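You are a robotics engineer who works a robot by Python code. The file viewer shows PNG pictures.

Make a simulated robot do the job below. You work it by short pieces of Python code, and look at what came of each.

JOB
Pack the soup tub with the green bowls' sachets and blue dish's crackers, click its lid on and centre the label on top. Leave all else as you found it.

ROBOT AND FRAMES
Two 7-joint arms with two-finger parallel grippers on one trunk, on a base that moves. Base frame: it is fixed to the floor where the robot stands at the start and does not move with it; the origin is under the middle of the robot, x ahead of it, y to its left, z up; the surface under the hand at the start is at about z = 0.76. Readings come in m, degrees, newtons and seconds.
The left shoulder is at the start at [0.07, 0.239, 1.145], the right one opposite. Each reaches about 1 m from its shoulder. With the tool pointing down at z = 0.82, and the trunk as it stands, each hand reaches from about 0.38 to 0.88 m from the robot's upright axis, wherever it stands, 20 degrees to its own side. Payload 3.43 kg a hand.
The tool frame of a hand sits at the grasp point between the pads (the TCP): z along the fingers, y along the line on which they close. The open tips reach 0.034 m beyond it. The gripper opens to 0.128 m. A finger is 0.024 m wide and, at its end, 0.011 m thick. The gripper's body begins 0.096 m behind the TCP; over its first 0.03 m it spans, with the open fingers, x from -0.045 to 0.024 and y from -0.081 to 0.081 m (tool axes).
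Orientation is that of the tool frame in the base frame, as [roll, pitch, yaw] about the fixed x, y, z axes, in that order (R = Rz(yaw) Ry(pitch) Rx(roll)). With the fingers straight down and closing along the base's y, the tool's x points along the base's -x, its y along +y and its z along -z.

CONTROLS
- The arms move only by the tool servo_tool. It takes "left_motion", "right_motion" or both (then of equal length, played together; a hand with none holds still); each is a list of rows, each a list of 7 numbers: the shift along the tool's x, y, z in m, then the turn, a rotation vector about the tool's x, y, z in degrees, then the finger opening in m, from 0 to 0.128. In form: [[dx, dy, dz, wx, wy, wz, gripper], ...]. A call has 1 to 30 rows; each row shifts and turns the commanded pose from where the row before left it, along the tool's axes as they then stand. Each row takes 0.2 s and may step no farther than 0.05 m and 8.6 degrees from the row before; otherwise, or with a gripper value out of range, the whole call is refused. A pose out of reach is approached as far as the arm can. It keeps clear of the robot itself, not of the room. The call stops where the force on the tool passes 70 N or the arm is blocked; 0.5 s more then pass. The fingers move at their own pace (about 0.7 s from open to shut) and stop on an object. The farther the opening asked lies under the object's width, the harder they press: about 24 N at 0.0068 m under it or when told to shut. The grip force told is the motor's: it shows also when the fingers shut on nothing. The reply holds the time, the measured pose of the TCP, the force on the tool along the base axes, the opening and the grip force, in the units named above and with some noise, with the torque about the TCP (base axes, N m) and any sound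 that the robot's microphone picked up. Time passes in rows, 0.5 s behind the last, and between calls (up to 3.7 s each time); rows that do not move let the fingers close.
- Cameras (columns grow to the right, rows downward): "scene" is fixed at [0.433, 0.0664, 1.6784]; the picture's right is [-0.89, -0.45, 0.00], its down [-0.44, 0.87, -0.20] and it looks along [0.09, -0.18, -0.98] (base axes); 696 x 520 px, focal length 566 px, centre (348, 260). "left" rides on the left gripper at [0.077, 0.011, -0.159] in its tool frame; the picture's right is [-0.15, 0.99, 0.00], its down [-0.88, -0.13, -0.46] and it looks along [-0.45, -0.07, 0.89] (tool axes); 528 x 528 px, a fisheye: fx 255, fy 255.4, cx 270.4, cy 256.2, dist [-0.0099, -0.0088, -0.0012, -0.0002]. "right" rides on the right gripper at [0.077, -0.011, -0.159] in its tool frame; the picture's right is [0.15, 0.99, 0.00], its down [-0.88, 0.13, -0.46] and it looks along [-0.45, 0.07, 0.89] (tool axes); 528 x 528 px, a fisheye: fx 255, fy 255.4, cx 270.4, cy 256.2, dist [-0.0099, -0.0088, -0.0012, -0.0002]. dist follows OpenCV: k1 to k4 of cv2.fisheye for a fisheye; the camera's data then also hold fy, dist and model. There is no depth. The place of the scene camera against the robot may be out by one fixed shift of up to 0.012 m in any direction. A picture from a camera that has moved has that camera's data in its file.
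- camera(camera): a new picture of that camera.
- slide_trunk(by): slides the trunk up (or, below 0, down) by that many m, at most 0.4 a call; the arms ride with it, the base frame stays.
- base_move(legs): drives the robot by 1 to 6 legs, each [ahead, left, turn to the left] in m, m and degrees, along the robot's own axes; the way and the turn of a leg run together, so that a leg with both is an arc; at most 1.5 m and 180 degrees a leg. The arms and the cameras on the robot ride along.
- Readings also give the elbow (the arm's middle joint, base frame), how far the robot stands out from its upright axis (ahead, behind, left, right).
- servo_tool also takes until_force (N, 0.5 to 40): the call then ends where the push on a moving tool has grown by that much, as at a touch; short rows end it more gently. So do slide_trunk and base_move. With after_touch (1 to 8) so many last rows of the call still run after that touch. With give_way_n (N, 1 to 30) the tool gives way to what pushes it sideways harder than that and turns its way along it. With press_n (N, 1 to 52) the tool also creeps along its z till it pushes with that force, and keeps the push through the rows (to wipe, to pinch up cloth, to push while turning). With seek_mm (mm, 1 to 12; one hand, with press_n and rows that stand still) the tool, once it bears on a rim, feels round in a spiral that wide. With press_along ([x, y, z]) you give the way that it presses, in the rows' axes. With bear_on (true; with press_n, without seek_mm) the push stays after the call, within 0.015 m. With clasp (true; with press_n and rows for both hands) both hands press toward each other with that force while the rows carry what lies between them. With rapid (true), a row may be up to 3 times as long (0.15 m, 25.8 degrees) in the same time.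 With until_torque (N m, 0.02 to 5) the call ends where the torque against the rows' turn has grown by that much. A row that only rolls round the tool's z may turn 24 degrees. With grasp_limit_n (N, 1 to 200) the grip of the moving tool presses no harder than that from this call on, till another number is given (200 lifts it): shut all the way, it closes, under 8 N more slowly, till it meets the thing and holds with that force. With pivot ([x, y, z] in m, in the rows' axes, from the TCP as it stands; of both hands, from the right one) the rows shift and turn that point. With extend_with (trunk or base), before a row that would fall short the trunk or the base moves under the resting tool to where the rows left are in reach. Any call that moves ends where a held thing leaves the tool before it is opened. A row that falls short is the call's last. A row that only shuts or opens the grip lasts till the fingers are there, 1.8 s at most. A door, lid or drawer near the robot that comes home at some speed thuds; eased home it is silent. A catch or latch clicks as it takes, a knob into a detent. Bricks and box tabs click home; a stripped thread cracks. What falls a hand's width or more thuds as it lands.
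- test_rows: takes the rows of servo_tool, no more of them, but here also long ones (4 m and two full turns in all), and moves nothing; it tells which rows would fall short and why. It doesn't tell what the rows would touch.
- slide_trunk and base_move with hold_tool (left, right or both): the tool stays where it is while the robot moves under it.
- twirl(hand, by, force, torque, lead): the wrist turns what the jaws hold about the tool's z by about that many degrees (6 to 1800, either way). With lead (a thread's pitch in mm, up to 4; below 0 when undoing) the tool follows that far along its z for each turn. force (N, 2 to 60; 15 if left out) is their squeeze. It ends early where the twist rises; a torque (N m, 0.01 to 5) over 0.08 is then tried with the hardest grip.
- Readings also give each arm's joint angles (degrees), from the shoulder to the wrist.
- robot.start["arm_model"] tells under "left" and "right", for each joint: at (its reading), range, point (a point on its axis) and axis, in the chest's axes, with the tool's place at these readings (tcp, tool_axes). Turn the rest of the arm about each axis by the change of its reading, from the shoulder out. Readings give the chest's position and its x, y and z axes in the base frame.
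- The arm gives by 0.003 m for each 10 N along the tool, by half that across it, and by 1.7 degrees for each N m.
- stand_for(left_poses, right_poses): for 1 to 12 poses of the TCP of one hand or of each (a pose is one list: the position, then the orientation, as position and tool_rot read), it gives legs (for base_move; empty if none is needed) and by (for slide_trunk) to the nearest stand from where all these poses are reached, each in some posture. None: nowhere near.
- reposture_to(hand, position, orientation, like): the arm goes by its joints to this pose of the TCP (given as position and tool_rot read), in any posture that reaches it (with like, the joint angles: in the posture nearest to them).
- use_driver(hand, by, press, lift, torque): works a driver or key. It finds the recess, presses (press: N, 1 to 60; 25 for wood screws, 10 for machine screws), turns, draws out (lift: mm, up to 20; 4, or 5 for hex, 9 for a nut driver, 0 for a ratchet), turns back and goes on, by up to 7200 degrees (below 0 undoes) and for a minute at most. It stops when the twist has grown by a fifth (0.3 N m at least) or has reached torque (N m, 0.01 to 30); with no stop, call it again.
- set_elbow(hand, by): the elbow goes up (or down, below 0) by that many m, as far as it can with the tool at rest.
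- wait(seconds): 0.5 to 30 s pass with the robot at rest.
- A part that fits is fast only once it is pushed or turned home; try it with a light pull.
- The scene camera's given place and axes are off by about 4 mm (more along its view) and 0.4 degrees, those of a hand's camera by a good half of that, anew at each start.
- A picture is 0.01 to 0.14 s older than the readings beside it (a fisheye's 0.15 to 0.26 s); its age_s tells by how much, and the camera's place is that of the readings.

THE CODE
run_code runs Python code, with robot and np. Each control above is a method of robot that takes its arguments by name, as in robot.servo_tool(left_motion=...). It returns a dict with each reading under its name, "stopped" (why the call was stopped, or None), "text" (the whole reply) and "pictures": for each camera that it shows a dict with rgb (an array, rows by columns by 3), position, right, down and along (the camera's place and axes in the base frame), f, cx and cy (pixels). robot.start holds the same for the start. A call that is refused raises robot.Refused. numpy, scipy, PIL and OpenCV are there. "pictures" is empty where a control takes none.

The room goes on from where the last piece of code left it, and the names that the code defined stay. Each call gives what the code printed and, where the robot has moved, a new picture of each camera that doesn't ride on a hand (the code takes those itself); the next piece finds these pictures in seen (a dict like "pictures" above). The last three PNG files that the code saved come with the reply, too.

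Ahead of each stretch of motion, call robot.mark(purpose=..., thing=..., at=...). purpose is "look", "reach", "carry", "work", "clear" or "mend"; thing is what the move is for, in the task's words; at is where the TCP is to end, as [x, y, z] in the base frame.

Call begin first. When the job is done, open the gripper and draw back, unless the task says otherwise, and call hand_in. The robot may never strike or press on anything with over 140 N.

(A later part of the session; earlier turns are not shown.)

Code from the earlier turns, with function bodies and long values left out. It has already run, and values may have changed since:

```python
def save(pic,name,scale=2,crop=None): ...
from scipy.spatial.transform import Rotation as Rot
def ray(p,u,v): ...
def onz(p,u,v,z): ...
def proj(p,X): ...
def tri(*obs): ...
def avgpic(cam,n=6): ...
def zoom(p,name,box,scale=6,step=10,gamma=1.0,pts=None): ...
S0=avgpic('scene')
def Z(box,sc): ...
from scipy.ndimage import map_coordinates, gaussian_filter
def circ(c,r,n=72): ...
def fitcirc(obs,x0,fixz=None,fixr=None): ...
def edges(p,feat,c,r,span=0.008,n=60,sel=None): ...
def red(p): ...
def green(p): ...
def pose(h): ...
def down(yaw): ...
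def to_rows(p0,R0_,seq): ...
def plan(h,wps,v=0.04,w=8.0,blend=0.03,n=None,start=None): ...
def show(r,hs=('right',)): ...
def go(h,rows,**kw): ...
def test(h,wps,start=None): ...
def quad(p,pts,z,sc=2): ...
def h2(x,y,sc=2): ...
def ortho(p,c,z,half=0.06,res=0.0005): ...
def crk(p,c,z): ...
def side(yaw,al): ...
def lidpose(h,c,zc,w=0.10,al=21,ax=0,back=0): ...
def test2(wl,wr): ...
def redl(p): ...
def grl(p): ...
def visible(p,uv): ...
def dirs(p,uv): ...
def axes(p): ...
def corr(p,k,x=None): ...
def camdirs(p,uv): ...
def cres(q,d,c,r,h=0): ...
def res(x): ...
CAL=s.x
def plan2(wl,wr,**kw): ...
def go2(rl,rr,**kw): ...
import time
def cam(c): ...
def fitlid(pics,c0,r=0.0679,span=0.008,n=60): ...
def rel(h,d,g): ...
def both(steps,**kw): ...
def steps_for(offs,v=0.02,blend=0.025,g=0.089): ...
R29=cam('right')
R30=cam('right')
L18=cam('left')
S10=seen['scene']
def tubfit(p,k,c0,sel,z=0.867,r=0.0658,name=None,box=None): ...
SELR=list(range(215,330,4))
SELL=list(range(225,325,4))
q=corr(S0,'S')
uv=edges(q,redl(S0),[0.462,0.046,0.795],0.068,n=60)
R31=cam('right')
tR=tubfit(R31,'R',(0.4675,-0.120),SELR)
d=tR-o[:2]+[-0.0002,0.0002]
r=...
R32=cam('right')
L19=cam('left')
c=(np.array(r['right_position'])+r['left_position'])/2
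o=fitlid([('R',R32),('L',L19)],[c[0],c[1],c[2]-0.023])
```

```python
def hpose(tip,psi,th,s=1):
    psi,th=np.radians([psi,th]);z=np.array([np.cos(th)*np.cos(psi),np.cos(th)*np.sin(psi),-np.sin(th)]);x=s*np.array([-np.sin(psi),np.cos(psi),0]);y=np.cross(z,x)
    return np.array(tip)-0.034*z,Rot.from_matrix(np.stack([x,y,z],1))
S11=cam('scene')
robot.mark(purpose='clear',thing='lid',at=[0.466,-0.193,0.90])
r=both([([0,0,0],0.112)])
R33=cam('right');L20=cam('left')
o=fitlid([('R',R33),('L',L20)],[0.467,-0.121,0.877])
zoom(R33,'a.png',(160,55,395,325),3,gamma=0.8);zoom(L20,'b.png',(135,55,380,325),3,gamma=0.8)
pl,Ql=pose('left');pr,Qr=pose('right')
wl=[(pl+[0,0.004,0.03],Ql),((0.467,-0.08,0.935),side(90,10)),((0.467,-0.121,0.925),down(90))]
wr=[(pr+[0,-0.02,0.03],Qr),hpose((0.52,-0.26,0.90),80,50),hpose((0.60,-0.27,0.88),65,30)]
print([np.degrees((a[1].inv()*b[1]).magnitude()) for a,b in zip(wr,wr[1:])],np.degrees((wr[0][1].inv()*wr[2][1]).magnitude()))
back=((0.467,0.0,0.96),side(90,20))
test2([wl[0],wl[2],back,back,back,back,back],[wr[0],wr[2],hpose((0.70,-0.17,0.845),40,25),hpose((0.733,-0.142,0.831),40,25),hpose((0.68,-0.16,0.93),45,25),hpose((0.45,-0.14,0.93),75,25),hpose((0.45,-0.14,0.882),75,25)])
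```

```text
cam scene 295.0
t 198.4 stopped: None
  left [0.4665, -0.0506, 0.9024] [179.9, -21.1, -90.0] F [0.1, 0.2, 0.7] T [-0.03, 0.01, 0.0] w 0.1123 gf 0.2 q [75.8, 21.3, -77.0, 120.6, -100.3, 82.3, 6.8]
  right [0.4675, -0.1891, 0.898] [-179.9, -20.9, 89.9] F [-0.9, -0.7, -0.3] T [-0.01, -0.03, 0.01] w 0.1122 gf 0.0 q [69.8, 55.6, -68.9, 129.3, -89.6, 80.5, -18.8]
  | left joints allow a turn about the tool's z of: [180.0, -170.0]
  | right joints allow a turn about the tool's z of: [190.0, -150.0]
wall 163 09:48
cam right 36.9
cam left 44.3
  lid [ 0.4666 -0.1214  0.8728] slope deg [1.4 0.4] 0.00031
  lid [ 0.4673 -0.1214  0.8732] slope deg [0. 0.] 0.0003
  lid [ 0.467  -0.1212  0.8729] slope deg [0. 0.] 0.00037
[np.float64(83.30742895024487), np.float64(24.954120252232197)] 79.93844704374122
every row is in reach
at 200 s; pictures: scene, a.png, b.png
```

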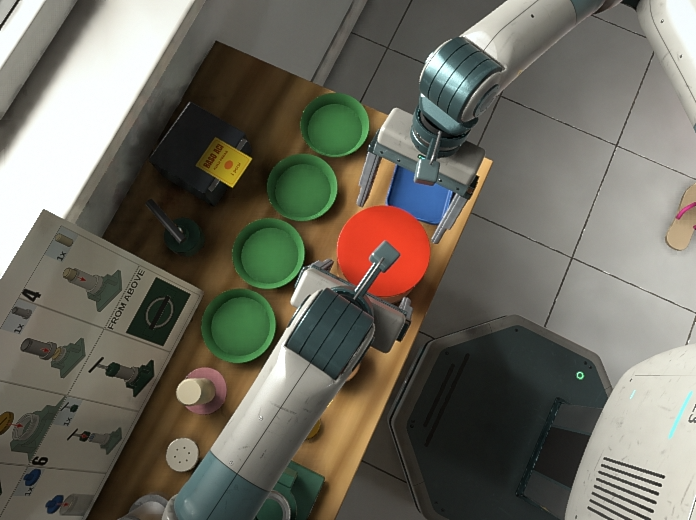

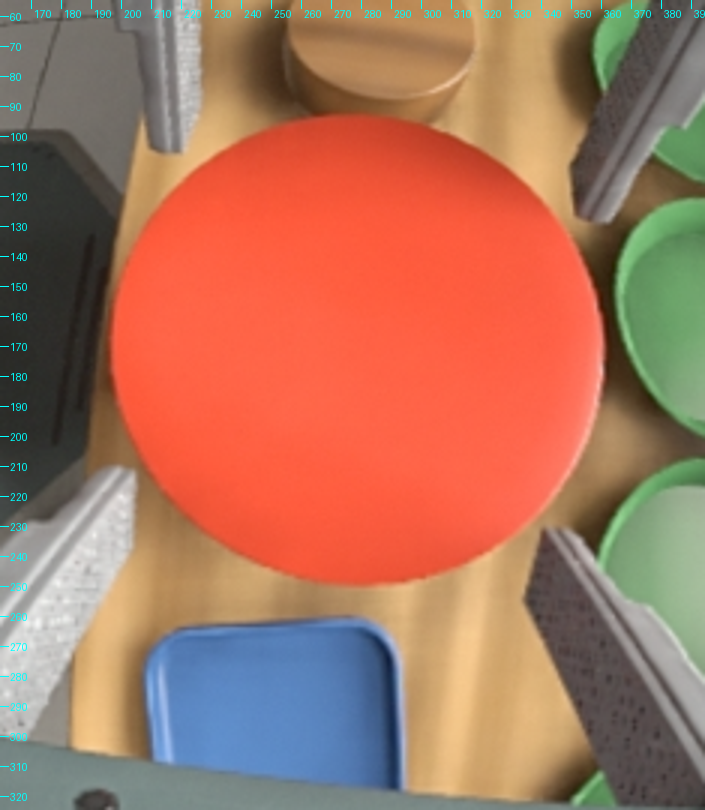

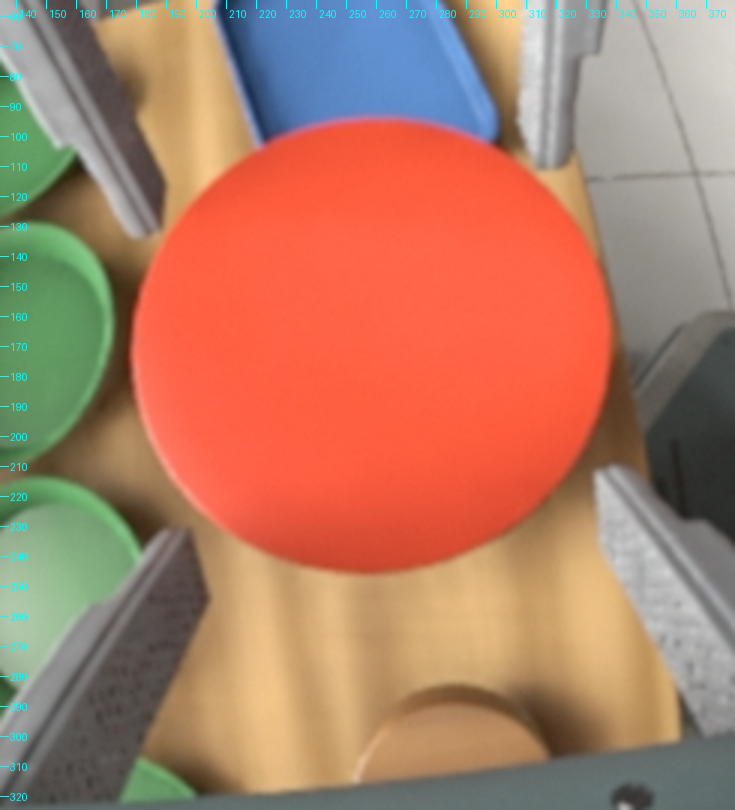

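```python
_=cam('scene')
LC=np.array([0.467,-0.1212])
robot.mark(purpose='reach',thing='lid, to press it home',at=[*map(float,LC),0.915])
pl,Ql=pose('left');pr,Qr=pose('right')
wl=[(pl+[0,0.003,0.028],Ql,0.105),((0.467,-0.095,0.93),side(90,5),0.01),((*LC,0.926),down(90),0.0),((*LC,0.914),down(90),0.0)]
wr=[(pr+[0,-0.025,0.028],Qr,0.105),(*hpose((0.60,-0.27,0.865),62,25),0.03)]
rl,rr=plan2(wl,wr,blend=0.02);print(len(rl))
t0=time.time();r=go2(rl,rr);print(time.time()-t0)
R34=cam('right');L21=cam('left')
save(R34,'r.png',2);save(L21,'l.png',1.5)
```

```text
cam scene 376.7
13
t 208.7 stopped: None
  left [0.4656, -0.1239, 0.9145] [180.0, -0.1, -90.4] F [-1.1, -0.7, -0.4] T [-0.03, -0.04, 0.01] w 0.0474 gf 0.0 q [85.3, 1.1, -84.0, 103.2, -93.5, 96.6, 11.3]
  right [0.5846, -0.299, 0.8789] [114.7, -0.1, 151.9] F [0.6, 0.2, 0.4] T [0.04, -0.02, -0.01] w 0.048 gf 0.1 q [38.4, 71.8, -52.8, 108.3, -52.8, 32.8, -153.4]
  | left joints allow a turn about the tool's z of: [180.0, -160.0]
  | right joints allow a turn about the tool's z of: [360.0, -20.0]
299.0317461490631
cam right 24.7
cam left 35.7
at 210 s; pictures: scene, r.png, l.png
```

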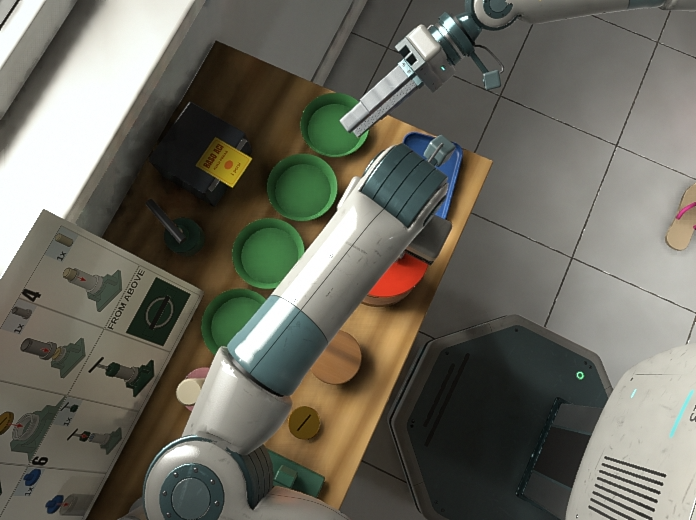

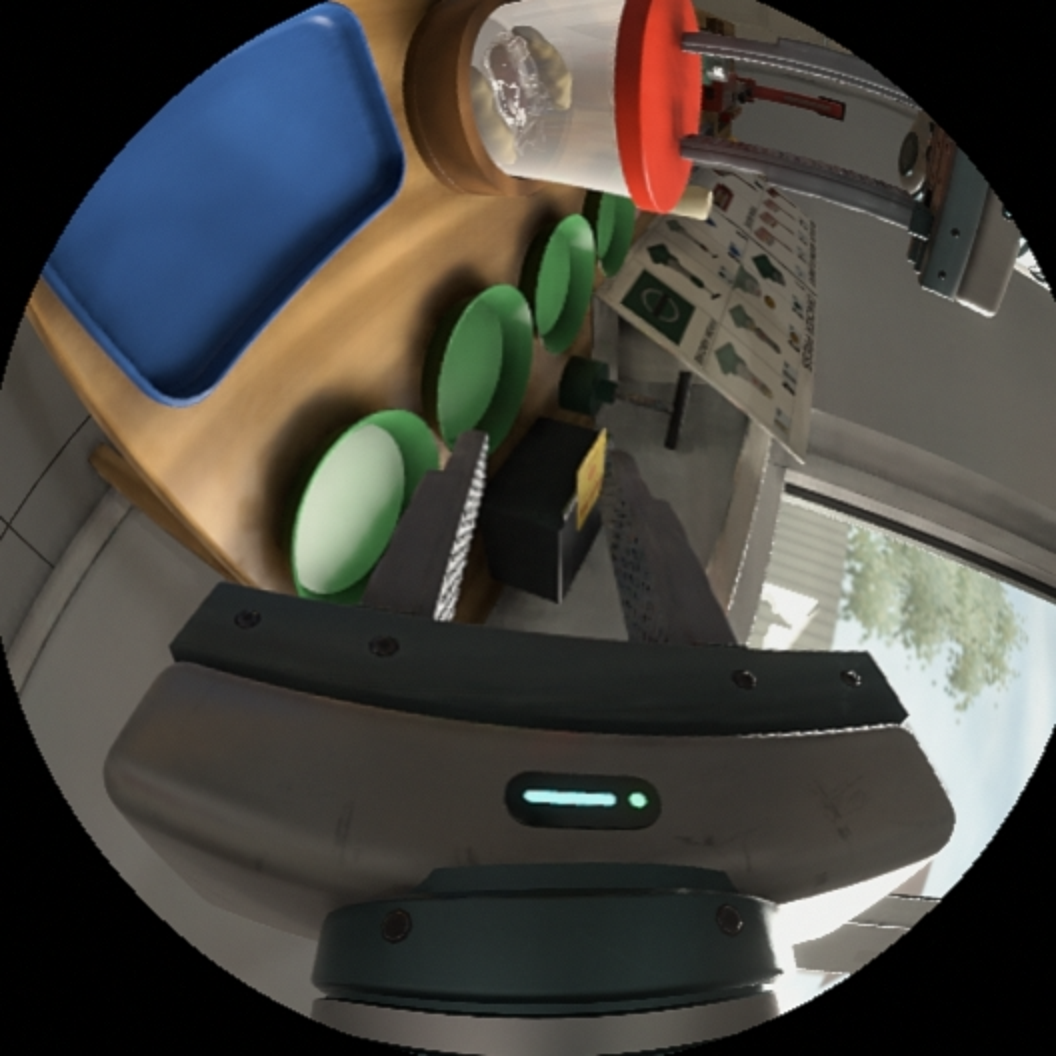

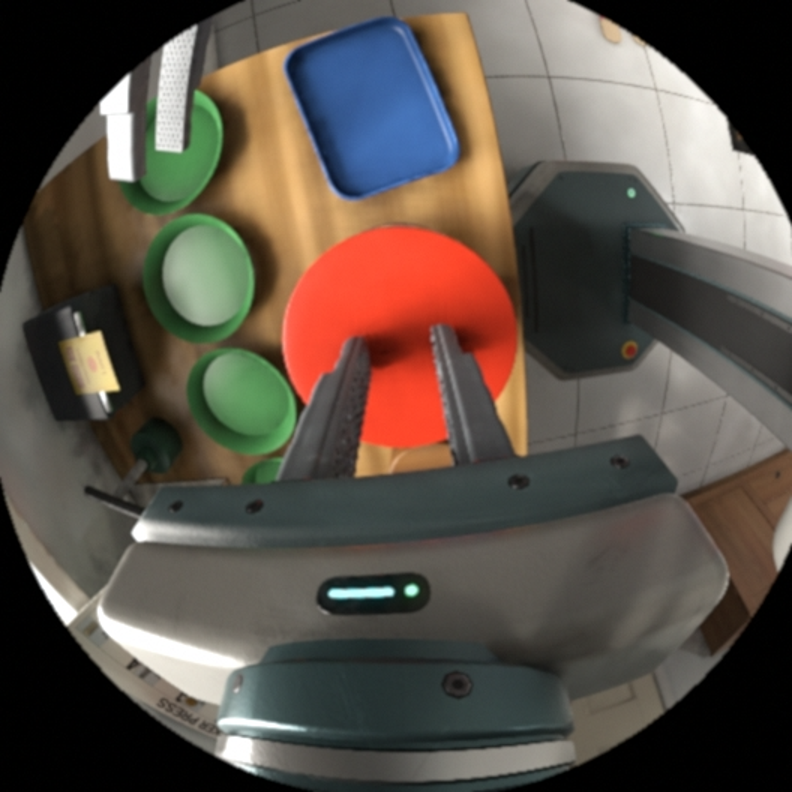

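```python
L22=cam('left');o=fitlid([('L',L22)],[*LC,0.873])[0]
zoom(R34,'b.png',(195,0,400,125),5,gamma=0.8)
p,Q=pose('left');d=np.clip(o[:2]-p[:2],-0.004,0.004);print(d)
robot.mark(purpose='work',thing='lid: click it on',at=[float(o[0]),float(o[1]),0.903])
g=0.0474
rows=[rel('left',[d[0],d[1],-0.003],g)]+[rel('left',[0,0,-0.002],g)]*10
t0=time.time();r=go('left',rows,until_force=30);print(time.time()-t0)
R35=cam('right');zoom(R35,'a.png',(195,0,400,125),5,gamma=0.8)
```

```text
cam left 333.8
  lid [ 0.4662 -0.122   0.8721] slope deg [0. 0.] 0.00067
  lid [ 0.4662 -0.122   0.8721] slope deg [0. 0.] 0.00067
[0.0006 0.0019]
t 217.6 stopped: stopped in row 11 (left hand): the force on the tool changed by as much as was asked; the commanded pose now lies on the row's line, as far along as the tool got
  left [0.4672, -0.1199, 0.9094] [180.0, -0.3, -90.5] F [-0.1, -0.9, 1.9] T [0.01, -0.01, 0.03] w 0.0479 gf 0.1 q [85.0, 1.4, -84.3, 103.2, -93.8, 96.1, 10.9]
  | left joints allow a turn about the tool's z of: [180.0, -160.0]
  | heard: snap
  | stopped in row 11 (left hand): the force on the tool changed by as much as was asked; the commanded pose now lies on the row's line, as far along as the tool got
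237.5511257648468
cam right 26.4
at 218 s; pictures: scene, b.png, a.png
```

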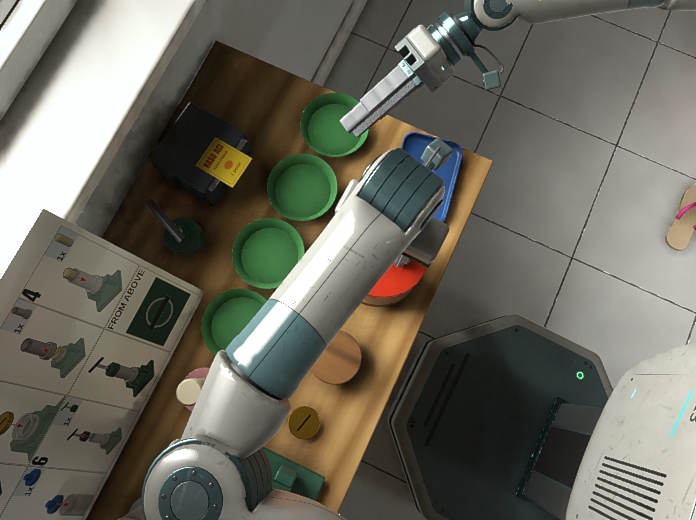

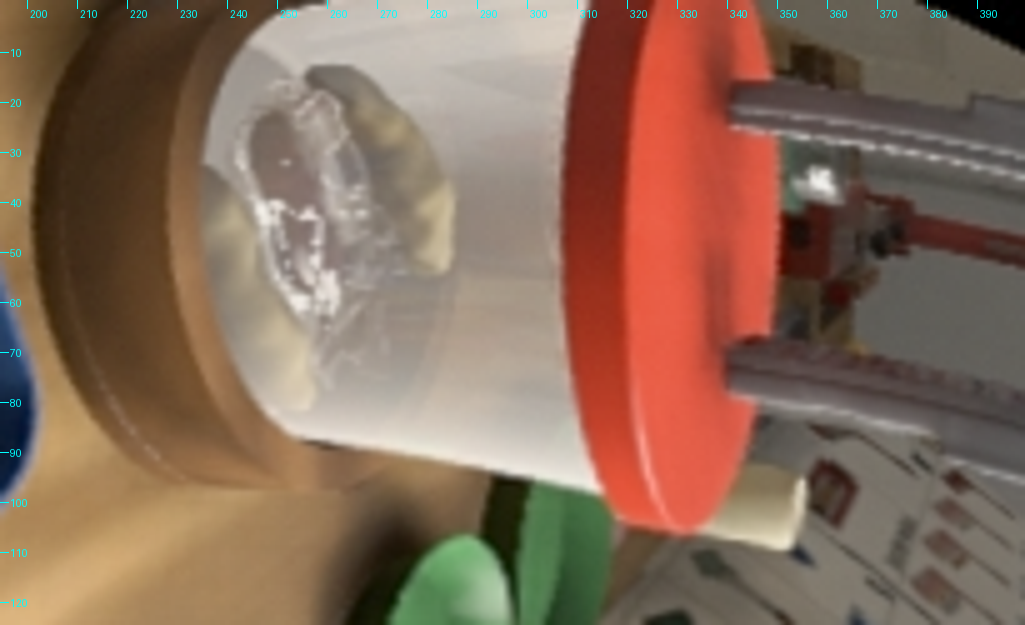

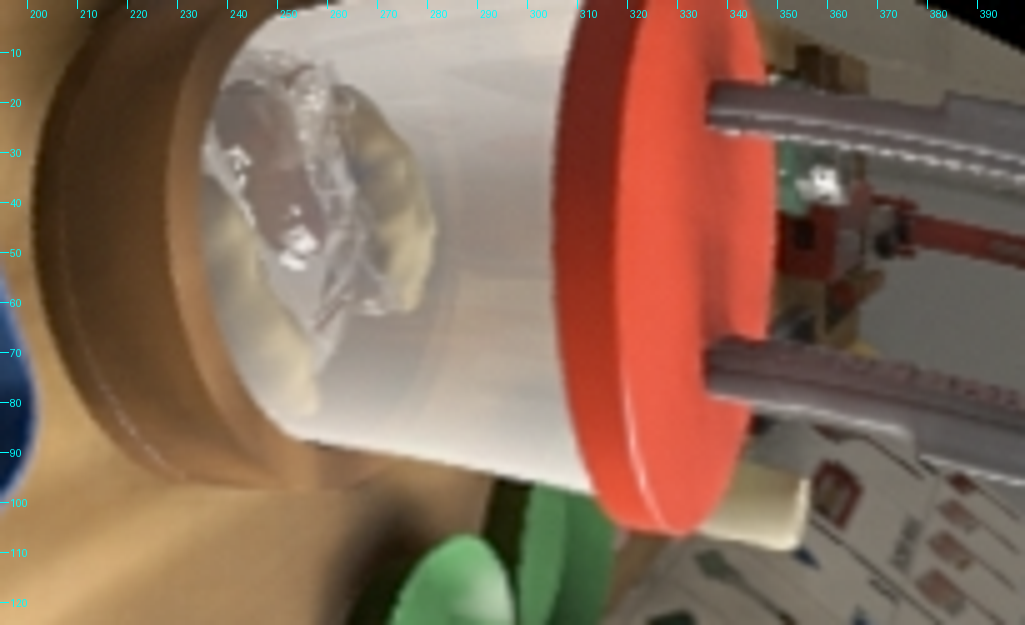

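```python
F0=np.array([0.7205,-0.1396,0.832]);HA=-3.9
def labpose(tip,head,beta,gam=37):
    Q=Rot.from_euler('z',head,degrees=True)*Rot.from_euler('y',beta,degrees=True)*hpose((0,0,0),gam,0)[1]
    return np.array(tip)-Q.apply([0,0,0.034]),Q
def ab(head): return Rot.from_euler('z',head,degrees=True).apply([[1,0,0],[0,1,0]])
A_,B_=ab(HA);tip=F0+0.0135*A_+0.008*B_
pk=labpose(tip,HA,28);hd=pk[1].apply([0,0,1]);hd[2]=0;hd/=np.linalg.norm(hd)
pre=(pk[0]-0.034*hd+[0,0,0.002],pk[1])
for nm,P_ in [('pre',pre),('pick',pk)]:
    print(nm,P_[0],'cam',P_[0]+P_[1].apply([0.085,-0.011,-0.17]),'low',P_[0]+P_[1].apply([-0.024,-0.081,-0.096]))
_=cam('scene')
robot.mark(purpose='clear',thing='lid',at=[0.47,-0.035,0.95])
pl,Ql=pose('left')
t0=time.time();r=go('left',plan('left',[(pl+[0,0.003,0.035],None,0.03),((0.47,-0.035,0.95),down(90),0.003)],blend=0.02),grasp_limit_n=200)
robot.mark(purpose='reach',thing='label',at=[*map(float,pk[0])])
r=go('right',plan('right',[(pre[0]-0.03*hd+[0,0,0.018],pre[1],0.04),(*pre,0.04)],v=0.03));print(time.time()-t0)
R36=cam('right');L23=cam('left')
save(R36,'r.png',2);save(L23,'l.png',2)
```

```text
pre [ 0.6819 -0.1716  0.8467] cam [ 0.5097 -0.1944  0.9248] low [ 0.5839 -0.242   0.8044]
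pick [ 0.7092 -0.1513  0.8447] cam [ 0.537  -0.1741  0.9228] low [ 0.6112 -0.2218  0.8024]
cam scene 312.0
t 225.0 stopped: None
  left [0.4696, -0.0352, 0.949] [179.9, -0.1, -90.0] F [0.1, -0.9, 0.3] T [-0.01, -0.03, -0.02] w 0.0036 gf 0.1 q [87.5, 12.5, -80.6, 113.3, -88.8, 98.9, 10.7]
  | left joints allow a turn about the tool's z of: [180.0, -160.0]
t 227.7 stopped: None
  right [0.6807, -0.17, 0.8456] [113.0, -16.2, 119.8] F [0.6, 0.6, 0.0] T [-0.01, 0.01, -0.01] w 0.04 gf 0.1 q [35.3, 47.6, -49.4, 112.7, -146.5, 32.6, -47.3]
  | right joints allow a turn about the tool's z of: [240.0, -150.0]
374.07028889656067
cam right 28.2
cam left 33.8
at 229 s; pictures: scene, r.png, l.png
```

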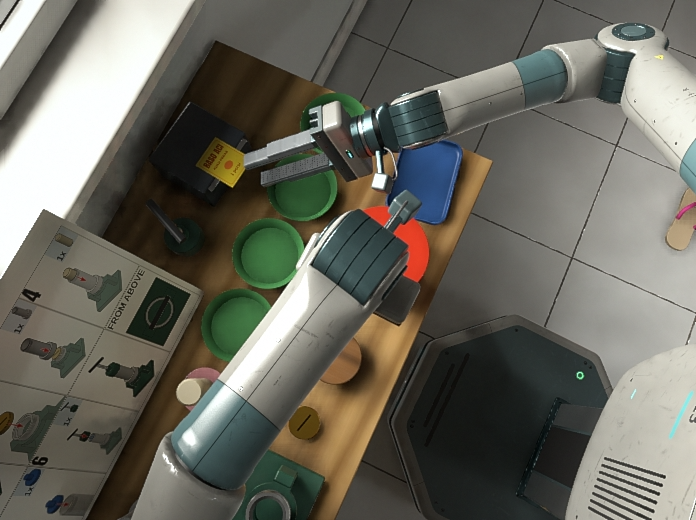

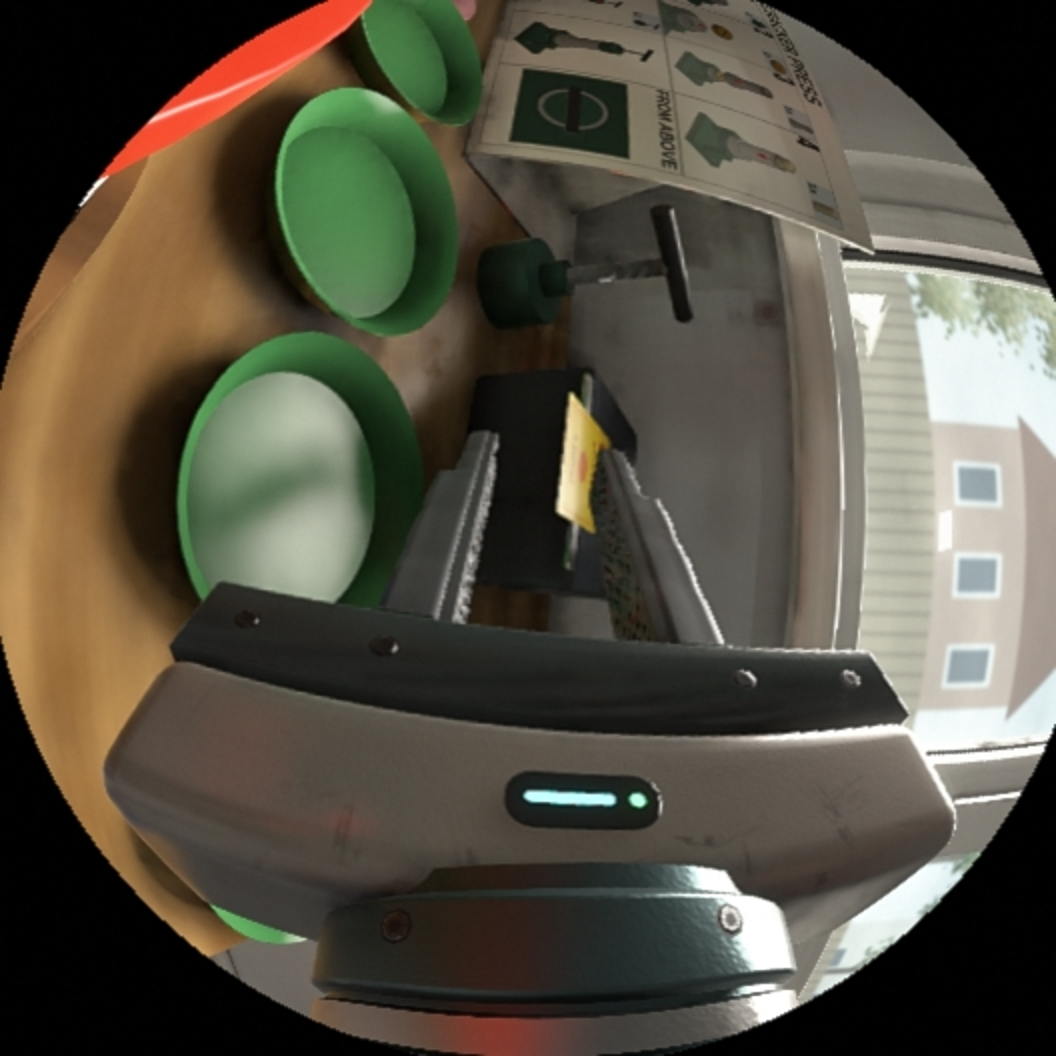

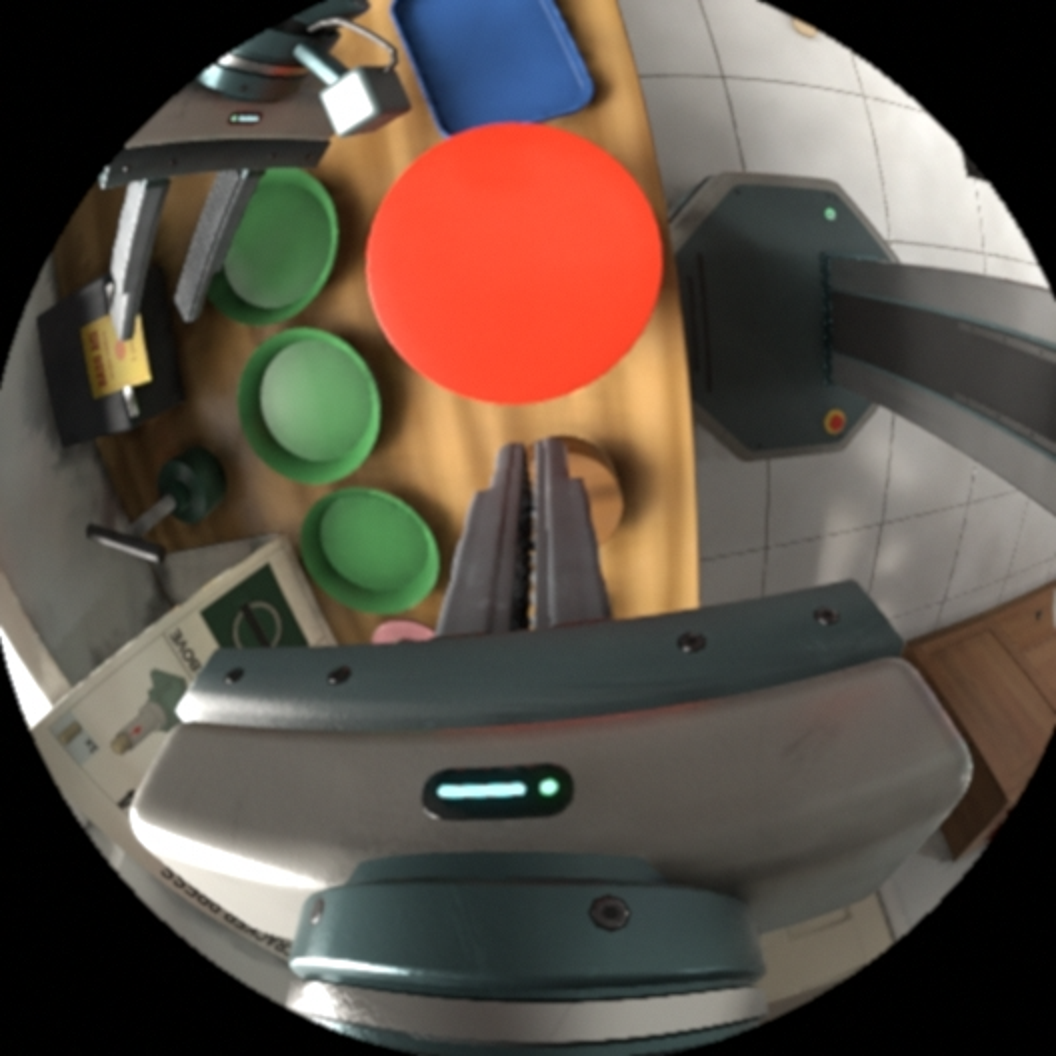

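```python
LAB=CAL[29:41].reshape(4,3)
q=corr(R36,'R');p,Q=pose('right')
tips=np.array([p+Q.apply([sx*0.012,sy*0.02,0.034]) for sx in(-1,1) for sy in (-1,1)])
zoom(q,'a.png',(215,170,340,310),8,gamma=0.6,pts=np.vstack([LAB,tips]))
zoom(corr(seen['scene'],'S'),'b.png',(180,120,300,220),8,gamma=0.7,pts=np.vstack([LAB,tips]))
zoom(corr(L23,'L'),'c.png',(15,110,125,230),8,gamma=0.7,pts=np.vstack([LAB,tips]))
print(tips)
o=fitlid([('L',L23)],[*LC,0.872])
```

```text
[[ 0.7024 -0.1607  0.8118]
 [ 0.7211 -0.1618  0.8472]
 [ 0.691  -0.1407  0.8185]
 [ 0.7096 -0.1418  0.8539]]
  lid [ 0.468  -0.1201  0.8721] slope deg [0. 0.] 0.00038
  lid [ 0.468  -0.1201  0.8721] slope deg [0. 0.] 0.00038
at 229 s; pictures: a.png, b.png, c.png
```

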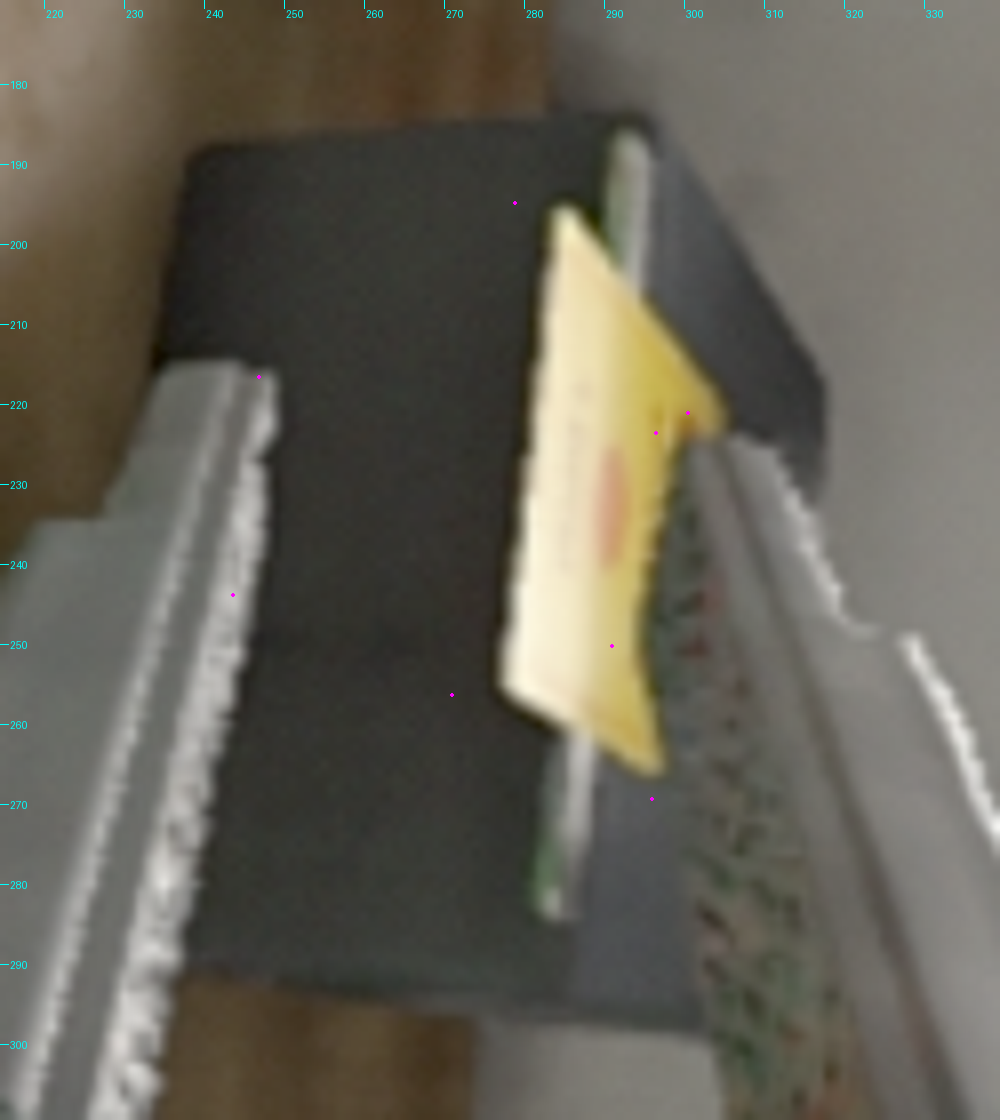

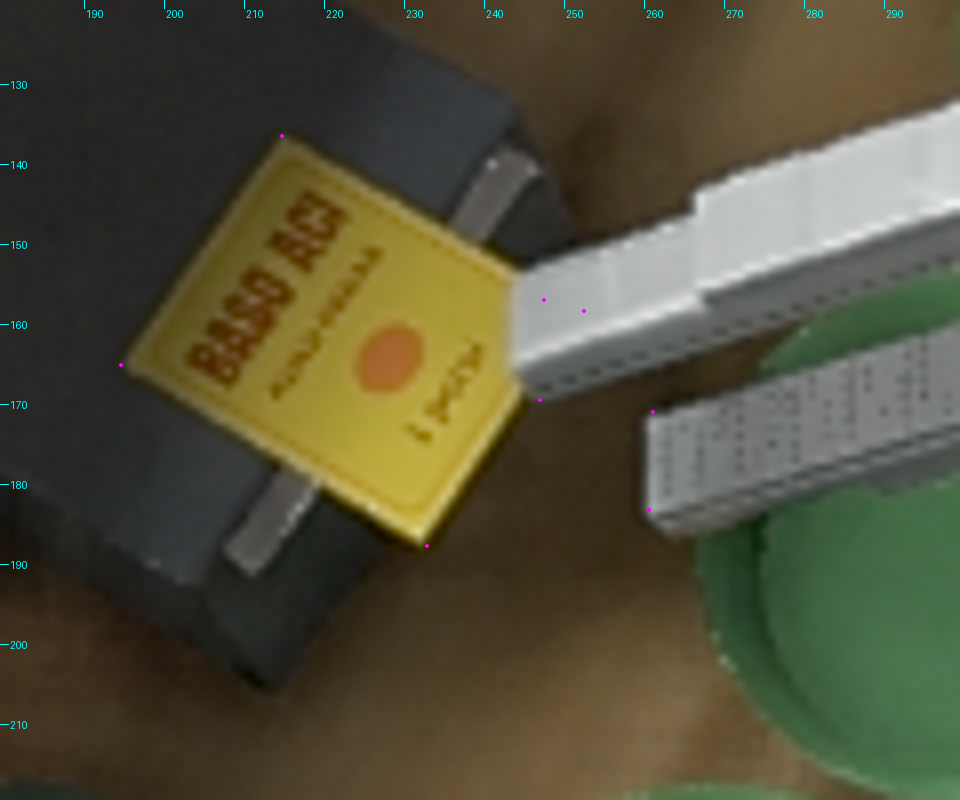

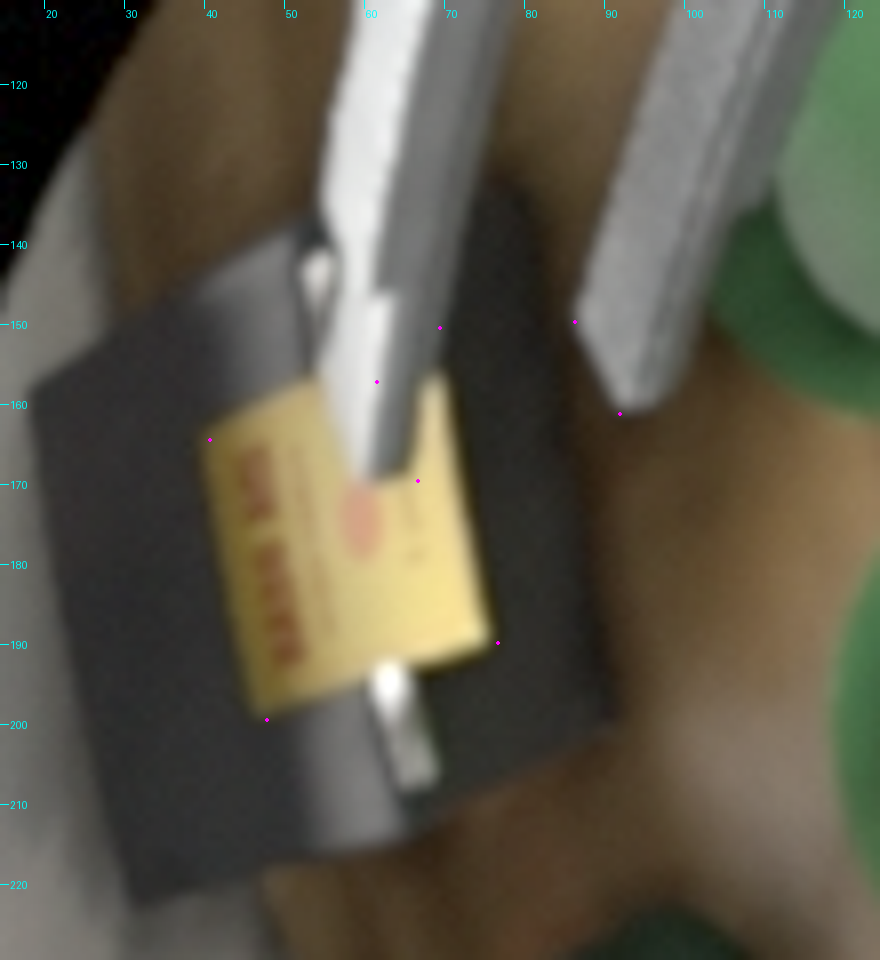

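```python
F0=np.array([0.721,-0.1396,0.837]);tip=F0+0.0135*A_+0.008*B_
pk=labpose(tip,HA,28)
_=cam('scene')
robot.mark(purpose='reach',thing='label',at=[*map(float,pk[0])])
t0=time.time();r=go('right',plan('right',[(*pk,0.03)],v=0.014))
r=go('right',[[0,0,0,0,0,0,0.0]],grasp_limit_n=10);print(time.time()-t0)
R37=cam('right');L24=cam('left');S12=cam('scene')
zoom(R37,'a.png',(205,150,350,310),7,gamma=0.6)
zoom(S12,'b.png',(180,120,300,220),7,gamma=0.7)
zoom(L24,'c.png',(15,110,125,230),7,gamma=0.7)
```

```text
cam scene 321.4
t 235.4 stopped: None
  right [0.7104, -0.153, 0.8493] [113.1, -16.5, 119.8] F [0.2, 0.7, 0.1] T [-0.04, 0.0, 0.0] w 0.029 gf 0.0 q [39.2, 43.8, -51.0, 108.0, -144.5, 33.2, -49.3]
  | right joints allow a turn about the tool's z of: [230.0, -150.0]
t 237.7 stopped: None
  right [0.7103, -0.1516, 0.8504] [113.1, -16.8, 119.8] F [-0.6, -0.7, 0.1] T [-0.02, 0.0, -0.01] w 0.0 gf 18.9 q [39.2, 43.8, -51.0, 108.0, -144.3, 33.3, -49.2]
  | right joints allow a turn about the tool's z of: [230.0, -150.0]
352.6049282550812
cam right 25.6
cam left 39.7
cam scene 40.5
at 240 s; pictures: scene, a.png, b.png, c.png
```

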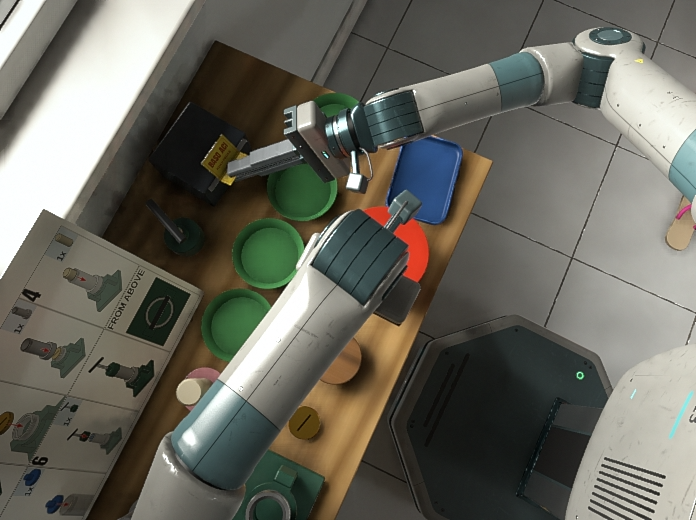

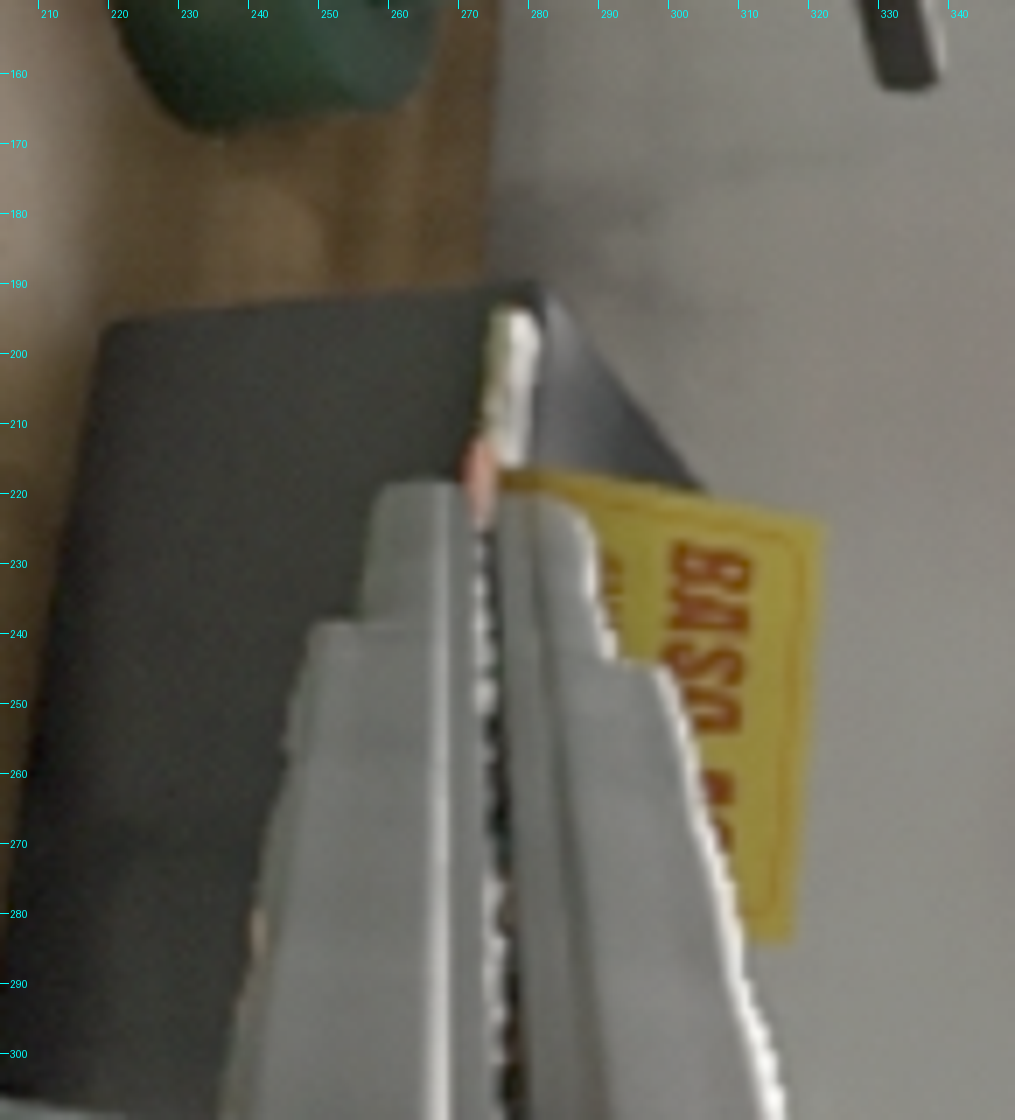

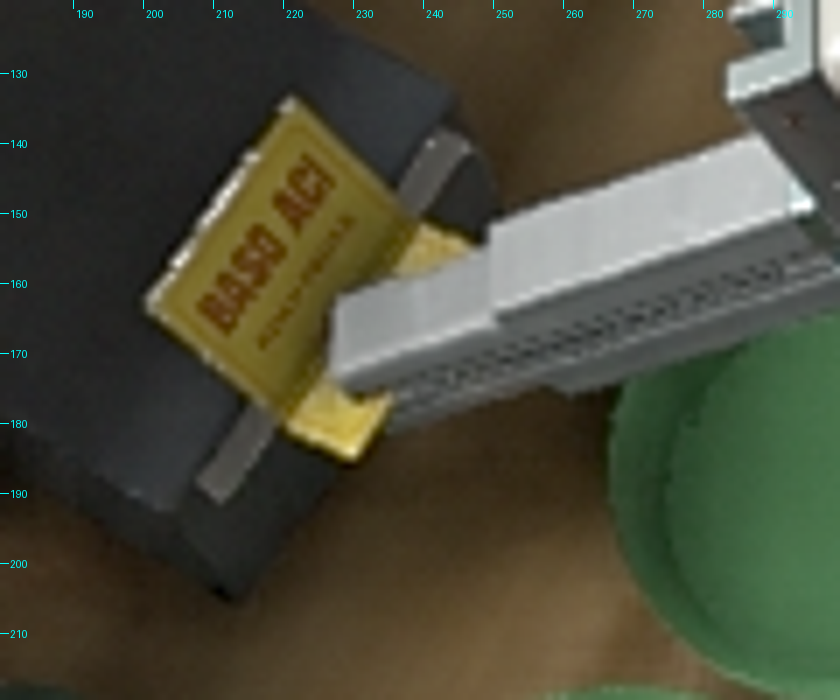

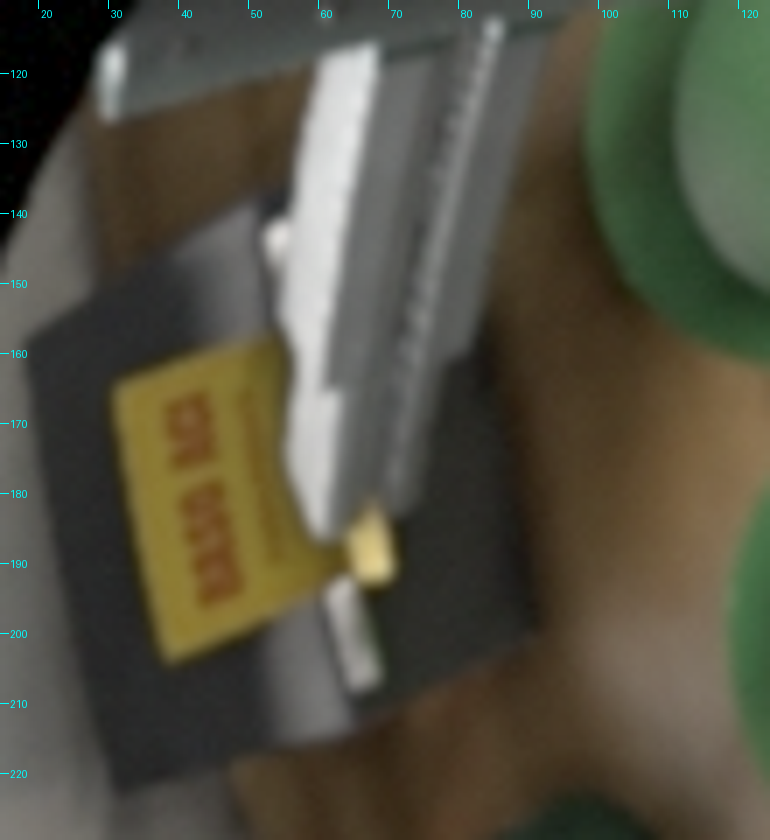

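```python
R38=cam('right')
LC=np.array([0.4672,-0.1208]);HB=35
A2,B2=ab(HB);tipH=np.array([*LC,0.935])-0.0225*A2+0.008*B2
hv=labpose(tipH,HB,18)
robot.mark(purpose='carry',thing='label to the middle of the lid',at=[*map(float,hv[0]-[0,0,0.04])])
p,Q=pose('right')
mid=labpose((0.64,-0.135,0.935),8,24)
rows=plan('right',[(p+[-0.012,0,0.035],Q,0.0),(*mid,0.0),(*hv,0.0)],v=0.03);print(len(rows))
t0=time.time();r=go('right',rows);print(time.time()-t0)
R39=cam('right');L25=cam('left')
save(R39,'r.png',2);save(L25,'l.png',2)
```

```text
cam right 341.2
13
t 247.4 stopped: None
  right [0.434, -0.1589, 0.9423] [104.8, -10.6, 160.3] F [-0.5, -0.2, -0.7] T [-0.01, 0.01, 0.0] w 0.0 gf 18.9 q [37.2, 75.1, -59.1, 136.4, -58.2, 16.7, -136.9]
  | right joints allow a turn about the tool's z of: [360.0, -40.0]
302.43116664886475
cam right 30.2
cam left 46.8
at 249 s; pictures: scene, r.png, l.png
```

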